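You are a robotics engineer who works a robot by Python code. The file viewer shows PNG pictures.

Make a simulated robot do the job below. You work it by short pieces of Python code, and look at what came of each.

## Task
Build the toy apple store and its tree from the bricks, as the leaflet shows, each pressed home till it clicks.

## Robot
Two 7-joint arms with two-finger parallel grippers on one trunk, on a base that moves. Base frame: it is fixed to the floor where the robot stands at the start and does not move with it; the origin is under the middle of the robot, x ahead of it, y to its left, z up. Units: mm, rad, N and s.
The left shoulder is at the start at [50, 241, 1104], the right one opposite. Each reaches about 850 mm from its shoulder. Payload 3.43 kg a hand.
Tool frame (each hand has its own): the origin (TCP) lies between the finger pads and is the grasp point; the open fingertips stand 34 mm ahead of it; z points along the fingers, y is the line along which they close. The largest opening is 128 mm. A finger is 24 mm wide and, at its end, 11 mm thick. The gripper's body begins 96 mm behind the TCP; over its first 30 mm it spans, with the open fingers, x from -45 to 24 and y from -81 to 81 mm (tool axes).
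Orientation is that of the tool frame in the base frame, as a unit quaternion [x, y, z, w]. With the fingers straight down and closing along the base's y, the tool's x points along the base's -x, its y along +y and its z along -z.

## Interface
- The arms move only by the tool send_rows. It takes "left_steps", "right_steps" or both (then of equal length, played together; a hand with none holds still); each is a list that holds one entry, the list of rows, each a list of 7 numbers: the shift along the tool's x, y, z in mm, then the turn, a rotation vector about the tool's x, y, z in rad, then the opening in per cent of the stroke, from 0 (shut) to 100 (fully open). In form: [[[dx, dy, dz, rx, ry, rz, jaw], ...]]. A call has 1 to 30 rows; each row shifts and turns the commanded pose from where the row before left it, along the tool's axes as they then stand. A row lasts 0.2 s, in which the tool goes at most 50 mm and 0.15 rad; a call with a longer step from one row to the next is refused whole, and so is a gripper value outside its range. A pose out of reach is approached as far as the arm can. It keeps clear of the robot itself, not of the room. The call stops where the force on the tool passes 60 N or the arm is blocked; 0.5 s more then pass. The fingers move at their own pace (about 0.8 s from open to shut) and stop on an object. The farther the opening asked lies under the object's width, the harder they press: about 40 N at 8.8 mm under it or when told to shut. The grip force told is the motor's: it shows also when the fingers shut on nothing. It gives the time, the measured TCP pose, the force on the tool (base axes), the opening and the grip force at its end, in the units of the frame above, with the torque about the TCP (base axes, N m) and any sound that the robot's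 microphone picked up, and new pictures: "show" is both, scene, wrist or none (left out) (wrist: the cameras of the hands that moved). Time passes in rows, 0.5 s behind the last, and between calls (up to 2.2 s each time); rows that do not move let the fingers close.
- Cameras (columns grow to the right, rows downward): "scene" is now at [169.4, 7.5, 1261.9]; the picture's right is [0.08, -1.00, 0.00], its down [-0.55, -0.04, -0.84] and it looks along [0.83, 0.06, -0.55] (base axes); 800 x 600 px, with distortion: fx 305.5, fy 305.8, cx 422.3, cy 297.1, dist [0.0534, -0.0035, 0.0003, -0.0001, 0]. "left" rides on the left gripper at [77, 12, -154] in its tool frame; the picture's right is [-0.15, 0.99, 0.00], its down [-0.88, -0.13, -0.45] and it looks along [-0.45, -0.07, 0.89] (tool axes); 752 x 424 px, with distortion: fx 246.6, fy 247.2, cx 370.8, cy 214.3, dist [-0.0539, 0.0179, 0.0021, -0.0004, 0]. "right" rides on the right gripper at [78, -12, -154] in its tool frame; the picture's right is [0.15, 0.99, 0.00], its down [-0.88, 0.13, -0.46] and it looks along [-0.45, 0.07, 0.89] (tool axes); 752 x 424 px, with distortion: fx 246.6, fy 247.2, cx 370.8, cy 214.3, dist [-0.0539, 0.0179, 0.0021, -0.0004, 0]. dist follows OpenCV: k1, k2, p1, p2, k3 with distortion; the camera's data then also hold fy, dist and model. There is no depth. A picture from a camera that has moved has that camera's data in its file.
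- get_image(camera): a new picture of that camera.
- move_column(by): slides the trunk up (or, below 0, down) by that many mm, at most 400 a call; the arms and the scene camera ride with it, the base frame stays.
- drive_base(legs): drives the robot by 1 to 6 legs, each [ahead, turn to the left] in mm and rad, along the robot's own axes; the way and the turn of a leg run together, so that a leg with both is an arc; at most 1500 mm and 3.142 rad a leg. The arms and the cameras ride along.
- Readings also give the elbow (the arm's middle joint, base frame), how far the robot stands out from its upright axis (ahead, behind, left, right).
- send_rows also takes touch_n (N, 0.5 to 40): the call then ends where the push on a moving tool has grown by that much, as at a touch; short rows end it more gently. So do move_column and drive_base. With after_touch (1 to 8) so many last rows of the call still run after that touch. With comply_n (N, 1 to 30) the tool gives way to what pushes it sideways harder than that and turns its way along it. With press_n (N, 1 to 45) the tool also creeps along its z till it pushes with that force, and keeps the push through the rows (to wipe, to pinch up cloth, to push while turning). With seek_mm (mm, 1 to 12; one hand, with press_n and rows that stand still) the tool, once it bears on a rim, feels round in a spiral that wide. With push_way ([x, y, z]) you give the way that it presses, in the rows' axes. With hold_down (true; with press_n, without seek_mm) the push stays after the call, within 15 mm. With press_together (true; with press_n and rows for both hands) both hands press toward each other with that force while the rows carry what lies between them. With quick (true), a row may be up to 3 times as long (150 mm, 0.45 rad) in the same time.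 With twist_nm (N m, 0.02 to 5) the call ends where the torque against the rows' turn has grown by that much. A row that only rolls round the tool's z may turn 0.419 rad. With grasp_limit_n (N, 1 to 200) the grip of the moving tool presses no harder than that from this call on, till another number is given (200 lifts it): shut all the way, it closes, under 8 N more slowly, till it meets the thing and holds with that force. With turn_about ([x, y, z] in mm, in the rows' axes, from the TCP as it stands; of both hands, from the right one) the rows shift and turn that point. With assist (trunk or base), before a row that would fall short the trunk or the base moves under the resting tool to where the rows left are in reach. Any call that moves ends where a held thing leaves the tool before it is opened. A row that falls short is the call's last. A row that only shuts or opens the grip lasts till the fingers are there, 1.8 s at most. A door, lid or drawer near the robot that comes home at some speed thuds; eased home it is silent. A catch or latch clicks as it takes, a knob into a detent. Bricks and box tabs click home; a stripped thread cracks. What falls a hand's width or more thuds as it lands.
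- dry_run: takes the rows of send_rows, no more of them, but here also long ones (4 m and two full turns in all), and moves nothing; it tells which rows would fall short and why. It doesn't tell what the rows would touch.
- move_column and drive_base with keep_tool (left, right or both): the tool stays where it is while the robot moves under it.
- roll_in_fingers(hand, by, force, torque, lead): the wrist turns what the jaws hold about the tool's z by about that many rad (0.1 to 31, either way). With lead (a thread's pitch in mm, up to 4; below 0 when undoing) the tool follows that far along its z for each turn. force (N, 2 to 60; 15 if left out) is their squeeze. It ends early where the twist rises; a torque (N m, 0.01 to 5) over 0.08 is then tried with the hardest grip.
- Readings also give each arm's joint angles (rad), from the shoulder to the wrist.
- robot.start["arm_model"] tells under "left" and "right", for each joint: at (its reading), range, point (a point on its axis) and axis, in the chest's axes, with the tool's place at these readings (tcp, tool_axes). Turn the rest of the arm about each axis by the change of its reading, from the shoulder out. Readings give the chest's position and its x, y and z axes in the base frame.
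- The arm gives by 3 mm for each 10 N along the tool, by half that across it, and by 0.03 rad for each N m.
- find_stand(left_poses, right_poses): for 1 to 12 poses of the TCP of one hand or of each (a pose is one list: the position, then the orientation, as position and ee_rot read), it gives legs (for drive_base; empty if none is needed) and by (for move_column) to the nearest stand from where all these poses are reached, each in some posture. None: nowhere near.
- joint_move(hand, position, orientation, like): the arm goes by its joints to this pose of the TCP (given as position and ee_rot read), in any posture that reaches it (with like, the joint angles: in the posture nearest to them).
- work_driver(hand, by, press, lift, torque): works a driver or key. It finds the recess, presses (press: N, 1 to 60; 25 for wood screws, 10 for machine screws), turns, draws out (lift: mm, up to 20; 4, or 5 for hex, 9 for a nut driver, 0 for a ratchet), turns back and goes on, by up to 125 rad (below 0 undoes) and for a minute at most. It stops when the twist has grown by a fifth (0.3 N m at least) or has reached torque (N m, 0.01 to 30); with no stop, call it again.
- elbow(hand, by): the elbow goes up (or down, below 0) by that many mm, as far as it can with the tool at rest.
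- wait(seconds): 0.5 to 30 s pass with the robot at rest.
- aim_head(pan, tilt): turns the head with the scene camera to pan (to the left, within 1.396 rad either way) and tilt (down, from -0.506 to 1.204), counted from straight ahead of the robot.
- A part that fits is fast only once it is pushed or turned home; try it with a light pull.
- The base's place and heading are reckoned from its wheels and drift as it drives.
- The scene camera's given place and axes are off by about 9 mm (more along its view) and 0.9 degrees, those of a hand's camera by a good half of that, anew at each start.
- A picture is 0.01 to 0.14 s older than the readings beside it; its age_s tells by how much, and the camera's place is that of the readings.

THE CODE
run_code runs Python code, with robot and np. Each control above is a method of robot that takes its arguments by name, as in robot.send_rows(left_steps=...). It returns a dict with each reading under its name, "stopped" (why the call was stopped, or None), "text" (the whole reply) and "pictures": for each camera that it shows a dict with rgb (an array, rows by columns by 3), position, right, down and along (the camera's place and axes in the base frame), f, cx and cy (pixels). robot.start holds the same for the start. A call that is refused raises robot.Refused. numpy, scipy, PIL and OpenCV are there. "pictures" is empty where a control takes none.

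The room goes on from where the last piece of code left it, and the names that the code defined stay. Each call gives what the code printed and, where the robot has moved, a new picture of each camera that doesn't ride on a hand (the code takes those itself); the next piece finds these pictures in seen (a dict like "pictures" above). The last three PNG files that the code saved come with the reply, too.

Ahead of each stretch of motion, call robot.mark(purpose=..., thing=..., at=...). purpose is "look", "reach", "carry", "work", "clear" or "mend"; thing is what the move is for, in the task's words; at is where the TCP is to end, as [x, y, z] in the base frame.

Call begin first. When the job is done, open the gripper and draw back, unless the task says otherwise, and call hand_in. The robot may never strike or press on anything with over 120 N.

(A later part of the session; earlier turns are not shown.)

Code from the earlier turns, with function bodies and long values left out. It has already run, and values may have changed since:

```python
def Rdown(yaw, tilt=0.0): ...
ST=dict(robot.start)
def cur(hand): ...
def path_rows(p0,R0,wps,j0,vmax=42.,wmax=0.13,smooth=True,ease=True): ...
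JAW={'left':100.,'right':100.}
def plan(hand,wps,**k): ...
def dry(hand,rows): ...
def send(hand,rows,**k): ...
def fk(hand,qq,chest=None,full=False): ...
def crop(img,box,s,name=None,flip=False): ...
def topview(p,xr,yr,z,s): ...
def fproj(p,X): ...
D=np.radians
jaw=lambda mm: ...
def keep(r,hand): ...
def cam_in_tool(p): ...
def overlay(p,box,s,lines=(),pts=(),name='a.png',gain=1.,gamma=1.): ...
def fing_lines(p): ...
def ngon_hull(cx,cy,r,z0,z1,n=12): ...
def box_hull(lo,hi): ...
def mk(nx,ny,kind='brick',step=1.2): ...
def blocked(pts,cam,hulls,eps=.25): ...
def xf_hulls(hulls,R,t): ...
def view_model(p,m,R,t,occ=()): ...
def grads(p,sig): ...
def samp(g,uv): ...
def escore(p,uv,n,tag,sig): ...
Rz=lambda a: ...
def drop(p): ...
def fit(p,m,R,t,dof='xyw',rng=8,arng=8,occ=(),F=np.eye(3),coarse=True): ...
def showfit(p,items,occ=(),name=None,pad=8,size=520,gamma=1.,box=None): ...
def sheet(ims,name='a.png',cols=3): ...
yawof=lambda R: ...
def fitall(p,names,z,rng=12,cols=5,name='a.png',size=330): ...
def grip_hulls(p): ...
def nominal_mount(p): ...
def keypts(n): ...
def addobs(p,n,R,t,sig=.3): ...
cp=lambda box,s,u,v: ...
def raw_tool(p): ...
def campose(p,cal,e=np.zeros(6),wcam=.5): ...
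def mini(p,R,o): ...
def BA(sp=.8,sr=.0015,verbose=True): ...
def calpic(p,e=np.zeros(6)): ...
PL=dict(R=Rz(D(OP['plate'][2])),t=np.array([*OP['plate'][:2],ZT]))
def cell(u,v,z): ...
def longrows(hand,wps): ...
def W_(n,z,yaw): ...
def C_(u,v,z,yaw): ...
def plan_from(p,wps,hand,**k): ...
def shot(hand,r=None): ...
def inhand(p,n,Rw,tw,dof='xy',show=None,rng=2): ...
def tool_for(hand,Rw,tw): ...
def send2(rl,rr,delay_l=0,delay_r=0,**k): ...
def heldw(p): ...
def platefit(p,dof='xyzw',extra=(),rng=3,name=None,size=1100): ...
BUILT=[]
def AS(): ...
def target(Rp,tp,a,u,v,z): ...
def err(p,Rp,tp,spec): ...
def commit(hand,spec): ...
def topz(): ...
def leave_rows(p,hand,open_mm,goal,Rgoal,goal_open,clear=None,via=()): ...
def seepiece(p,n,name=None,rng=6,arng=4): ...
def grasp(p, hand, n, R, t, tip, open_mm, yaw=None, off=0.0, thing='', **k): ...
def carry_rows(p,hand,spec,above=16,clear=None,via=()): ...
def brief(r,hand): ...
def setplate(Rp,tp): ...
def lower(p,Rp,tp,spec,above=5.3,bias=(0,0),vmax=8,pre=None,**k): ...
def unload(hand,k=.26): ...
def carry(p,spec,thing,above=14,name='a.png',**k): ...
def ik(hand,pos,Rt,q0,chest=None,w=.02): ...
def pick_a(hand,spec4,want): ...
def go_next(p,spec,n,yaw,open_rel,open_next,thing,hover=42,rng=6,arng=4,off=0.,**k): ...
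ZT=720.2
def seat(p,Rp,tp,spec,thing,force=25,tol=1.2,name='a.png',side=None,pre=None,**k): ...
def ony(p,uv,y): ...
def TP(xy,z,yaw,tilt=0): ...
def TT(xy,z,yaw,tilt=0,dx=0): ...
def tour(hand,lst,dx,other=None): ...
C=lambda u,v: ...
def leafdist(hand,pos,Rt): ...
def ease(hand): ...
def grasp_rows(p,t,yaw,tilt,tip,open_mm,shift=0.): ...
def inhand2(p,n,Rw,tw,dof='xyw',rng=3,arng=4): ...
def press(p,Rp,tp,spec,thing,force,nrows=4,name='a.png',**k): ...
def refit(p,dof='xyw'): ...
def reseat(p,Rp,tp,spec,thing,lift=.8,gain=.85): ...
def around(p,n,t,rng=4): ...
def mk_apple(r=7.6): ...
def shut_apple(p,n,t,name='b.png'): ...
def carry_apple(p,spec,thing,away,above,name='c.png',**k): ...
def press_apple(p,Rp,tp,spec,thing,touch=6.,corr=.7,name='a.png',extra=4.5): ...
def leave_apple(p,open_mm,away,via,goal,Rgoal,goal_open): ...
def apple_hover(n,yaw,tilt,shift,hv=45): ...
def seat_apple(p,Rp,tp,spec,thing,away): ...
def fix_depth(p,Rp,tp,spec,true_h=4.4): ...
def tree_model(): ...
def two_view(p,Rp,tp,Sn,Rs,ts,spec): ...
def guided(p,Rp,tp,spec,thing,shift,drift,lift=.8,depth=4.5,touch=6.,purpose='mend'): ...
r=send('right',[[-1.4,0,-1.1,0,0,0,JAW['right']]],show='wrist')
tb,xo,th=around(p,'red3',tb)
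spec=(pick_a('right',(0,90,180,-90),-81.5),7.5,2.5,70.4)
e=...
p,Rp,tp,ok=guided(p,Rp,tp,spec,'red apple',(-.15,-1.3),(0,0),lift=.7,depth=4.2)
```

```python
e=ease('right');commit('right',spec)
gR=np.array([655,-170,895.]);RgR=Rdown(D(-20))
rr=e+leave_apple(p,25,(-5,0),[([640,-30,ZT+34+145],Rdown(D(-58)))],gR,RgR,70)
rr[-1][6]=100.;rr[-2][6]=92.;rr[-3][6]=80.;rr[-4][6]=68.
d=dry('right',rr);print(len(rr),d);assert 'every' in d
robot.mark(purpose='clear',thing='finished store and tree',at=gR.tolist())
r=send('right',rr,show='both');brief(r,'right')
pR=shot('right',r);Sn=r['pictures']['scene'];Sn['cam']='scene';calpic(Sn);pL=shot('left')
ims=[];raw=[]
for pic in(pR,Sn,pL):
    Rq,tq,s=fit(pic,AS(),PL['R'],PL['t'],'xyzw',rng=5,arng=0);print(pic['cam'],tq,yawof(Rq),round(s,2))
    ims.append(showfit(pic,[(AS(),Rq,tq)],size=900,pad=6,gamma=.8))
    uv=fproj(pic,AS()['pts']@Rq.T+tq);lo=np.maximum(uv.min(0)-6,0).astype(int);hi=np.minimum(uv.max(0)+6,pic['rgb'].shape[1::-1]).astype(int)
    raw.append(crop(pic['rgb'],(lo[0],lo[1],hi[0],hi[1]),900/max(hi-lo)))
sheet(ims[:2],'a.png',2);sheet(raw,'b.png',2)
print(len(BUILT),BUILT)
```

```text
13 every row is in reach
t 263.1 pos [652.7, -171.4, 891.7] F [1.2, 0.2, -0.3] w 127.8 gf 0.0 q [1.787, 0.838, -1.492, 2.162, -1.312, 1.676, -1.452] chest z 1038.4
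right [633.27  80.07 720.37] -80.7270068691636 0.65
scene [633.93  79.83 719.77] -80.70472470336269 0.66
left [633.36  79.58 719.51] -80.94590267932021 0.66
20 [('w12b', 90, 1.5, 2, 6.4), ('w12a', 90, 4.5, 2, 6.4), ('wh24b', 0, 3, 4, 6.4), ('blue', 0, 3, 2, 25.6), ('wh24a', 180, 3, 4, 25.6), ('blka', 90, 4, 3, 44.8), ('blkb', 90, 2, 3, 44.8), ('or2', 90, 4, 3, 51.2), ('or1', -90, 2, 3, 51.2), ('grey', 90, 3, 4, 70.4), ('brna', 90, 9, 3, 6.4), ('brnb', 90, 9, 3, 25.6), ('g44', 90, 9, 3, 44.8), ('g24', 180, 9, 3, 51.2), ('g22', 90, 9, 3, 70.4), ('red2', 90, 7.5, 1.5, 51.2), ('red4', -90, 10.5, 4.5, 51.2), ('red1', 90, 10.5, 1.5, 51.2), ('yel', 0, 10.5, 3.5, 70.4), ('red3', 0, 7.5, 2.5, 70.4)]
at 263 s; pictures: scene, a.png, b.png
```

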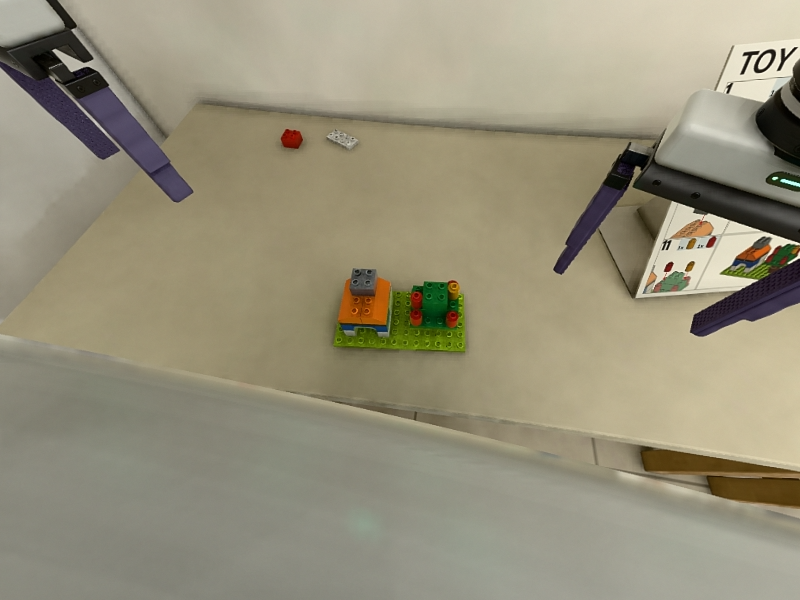

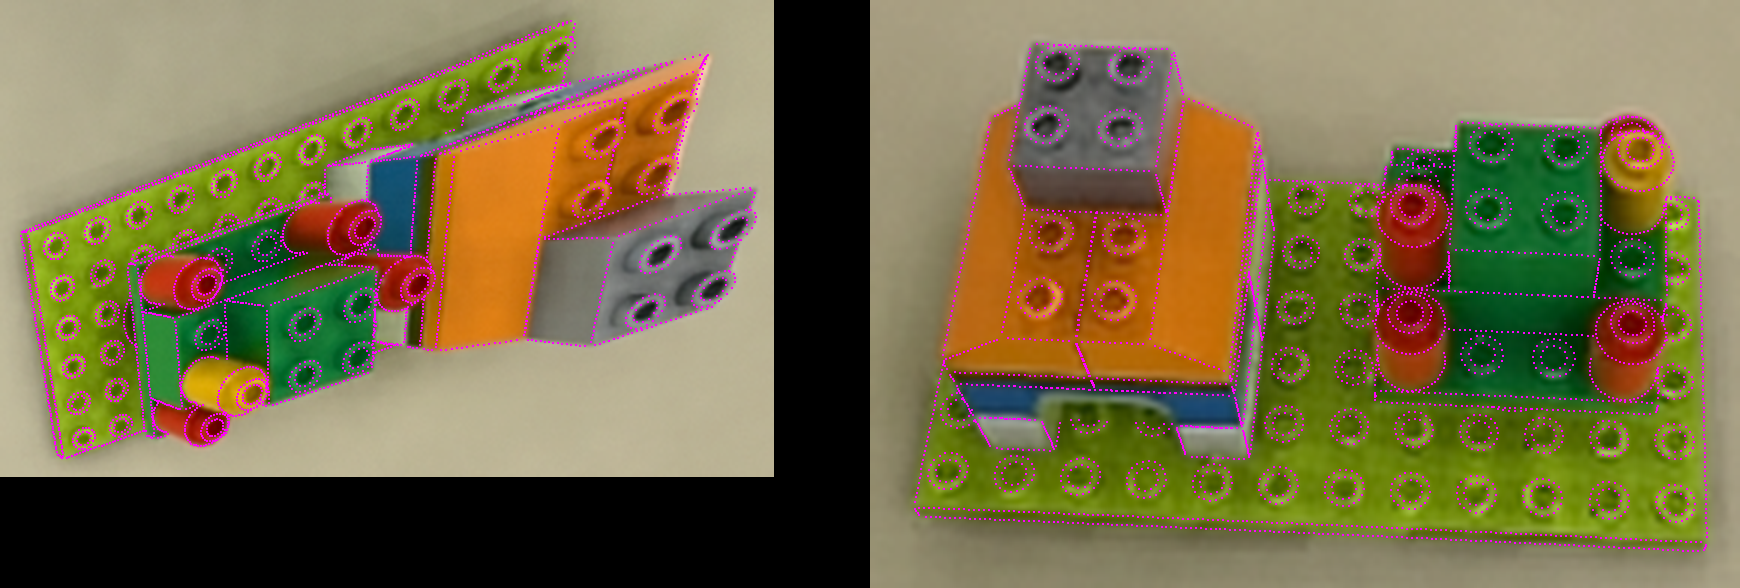

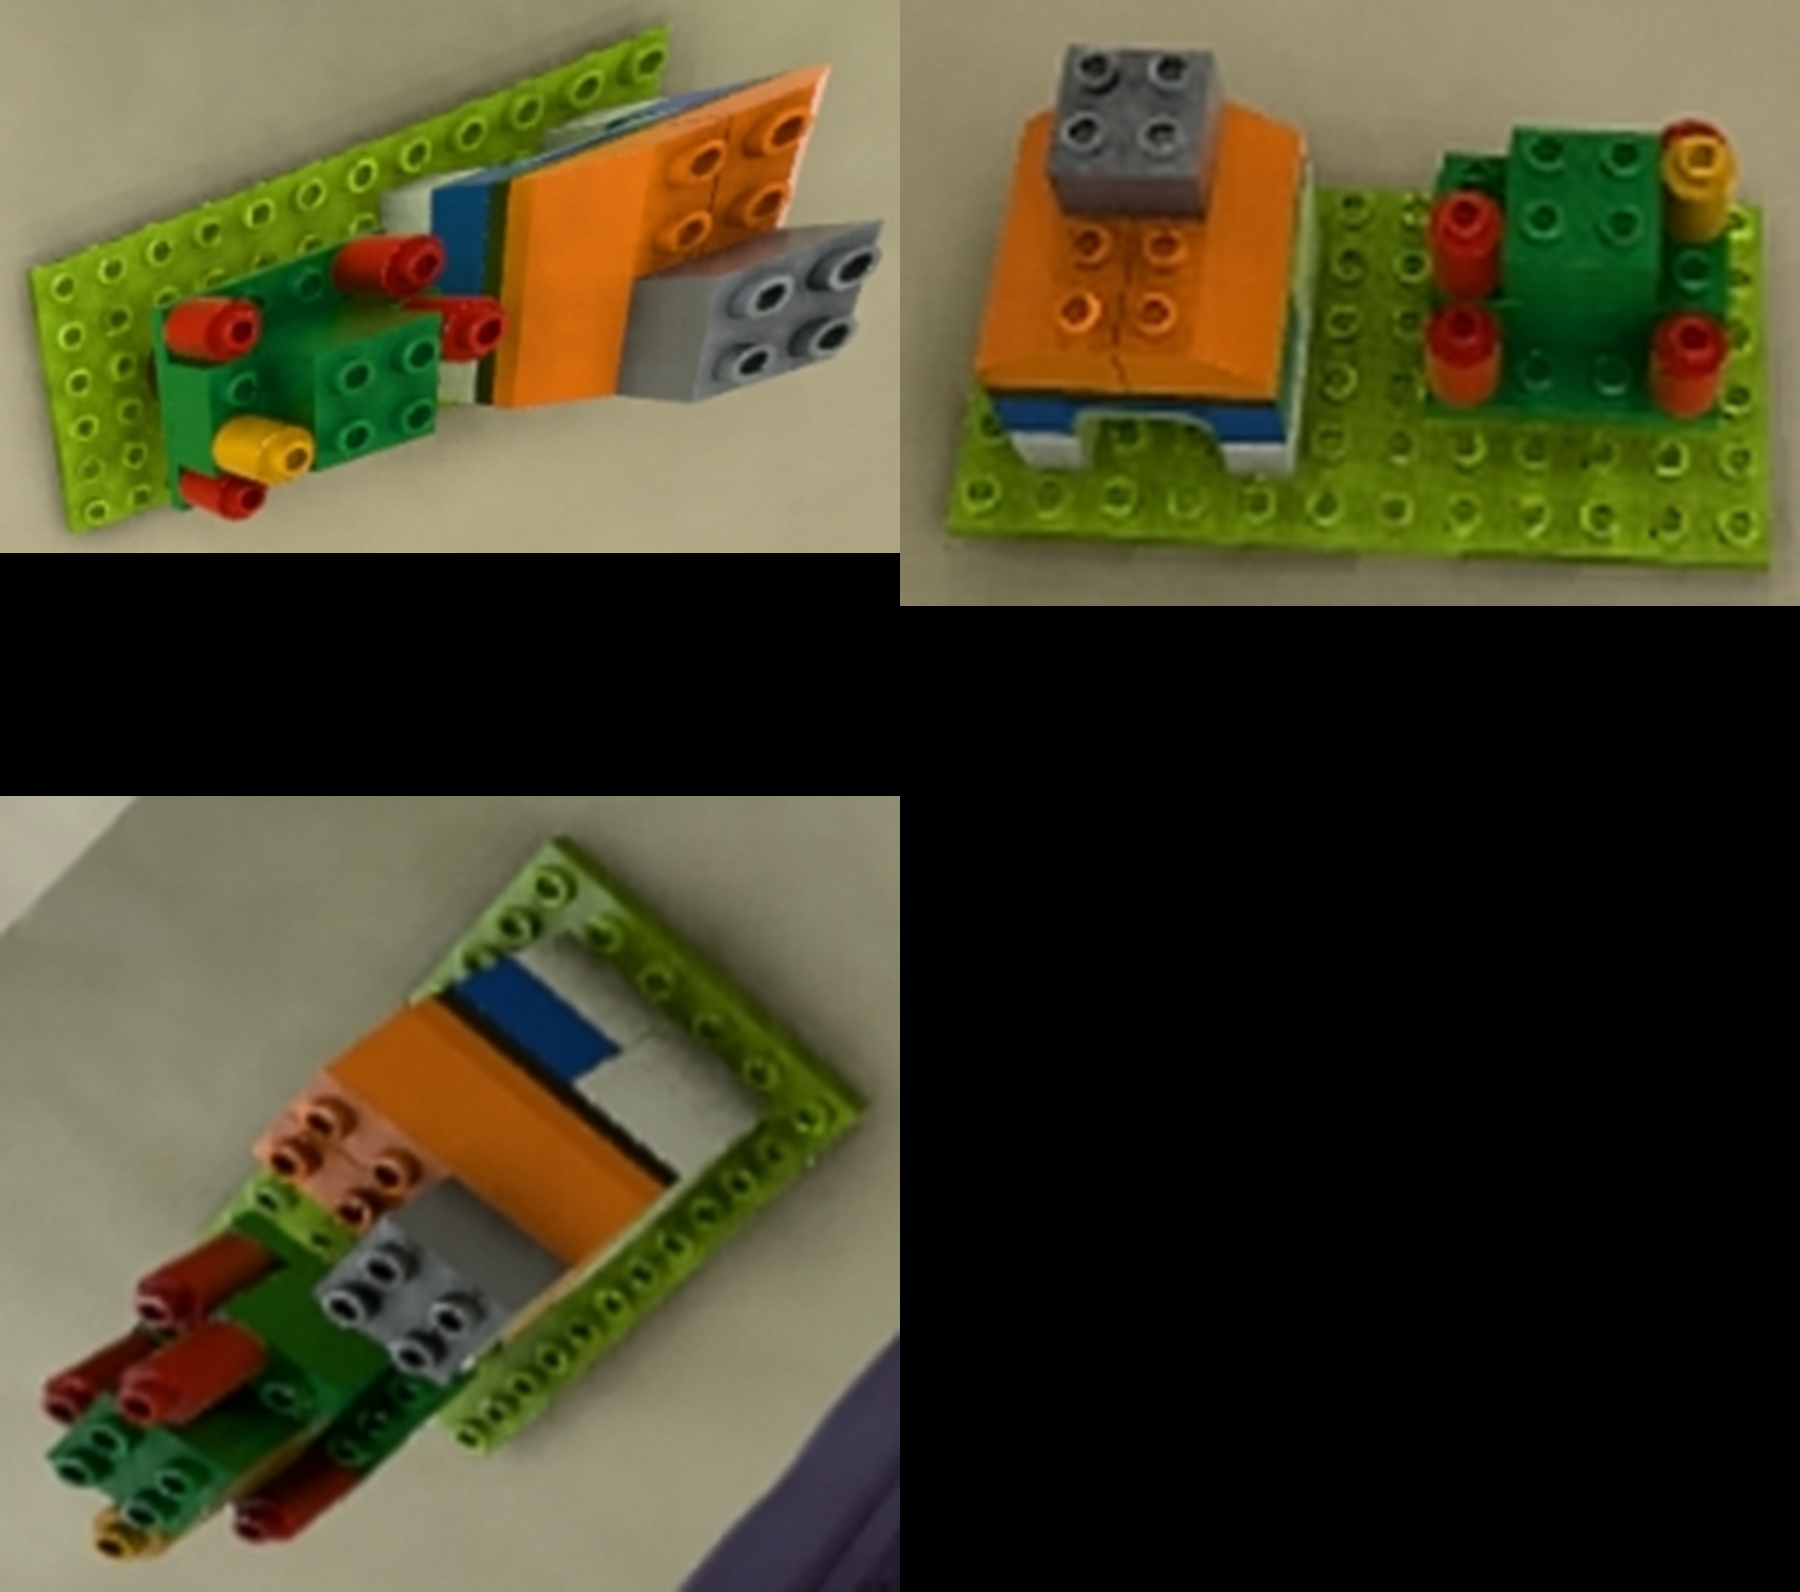

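Request:
hand_in()

```text
Handed in.
```

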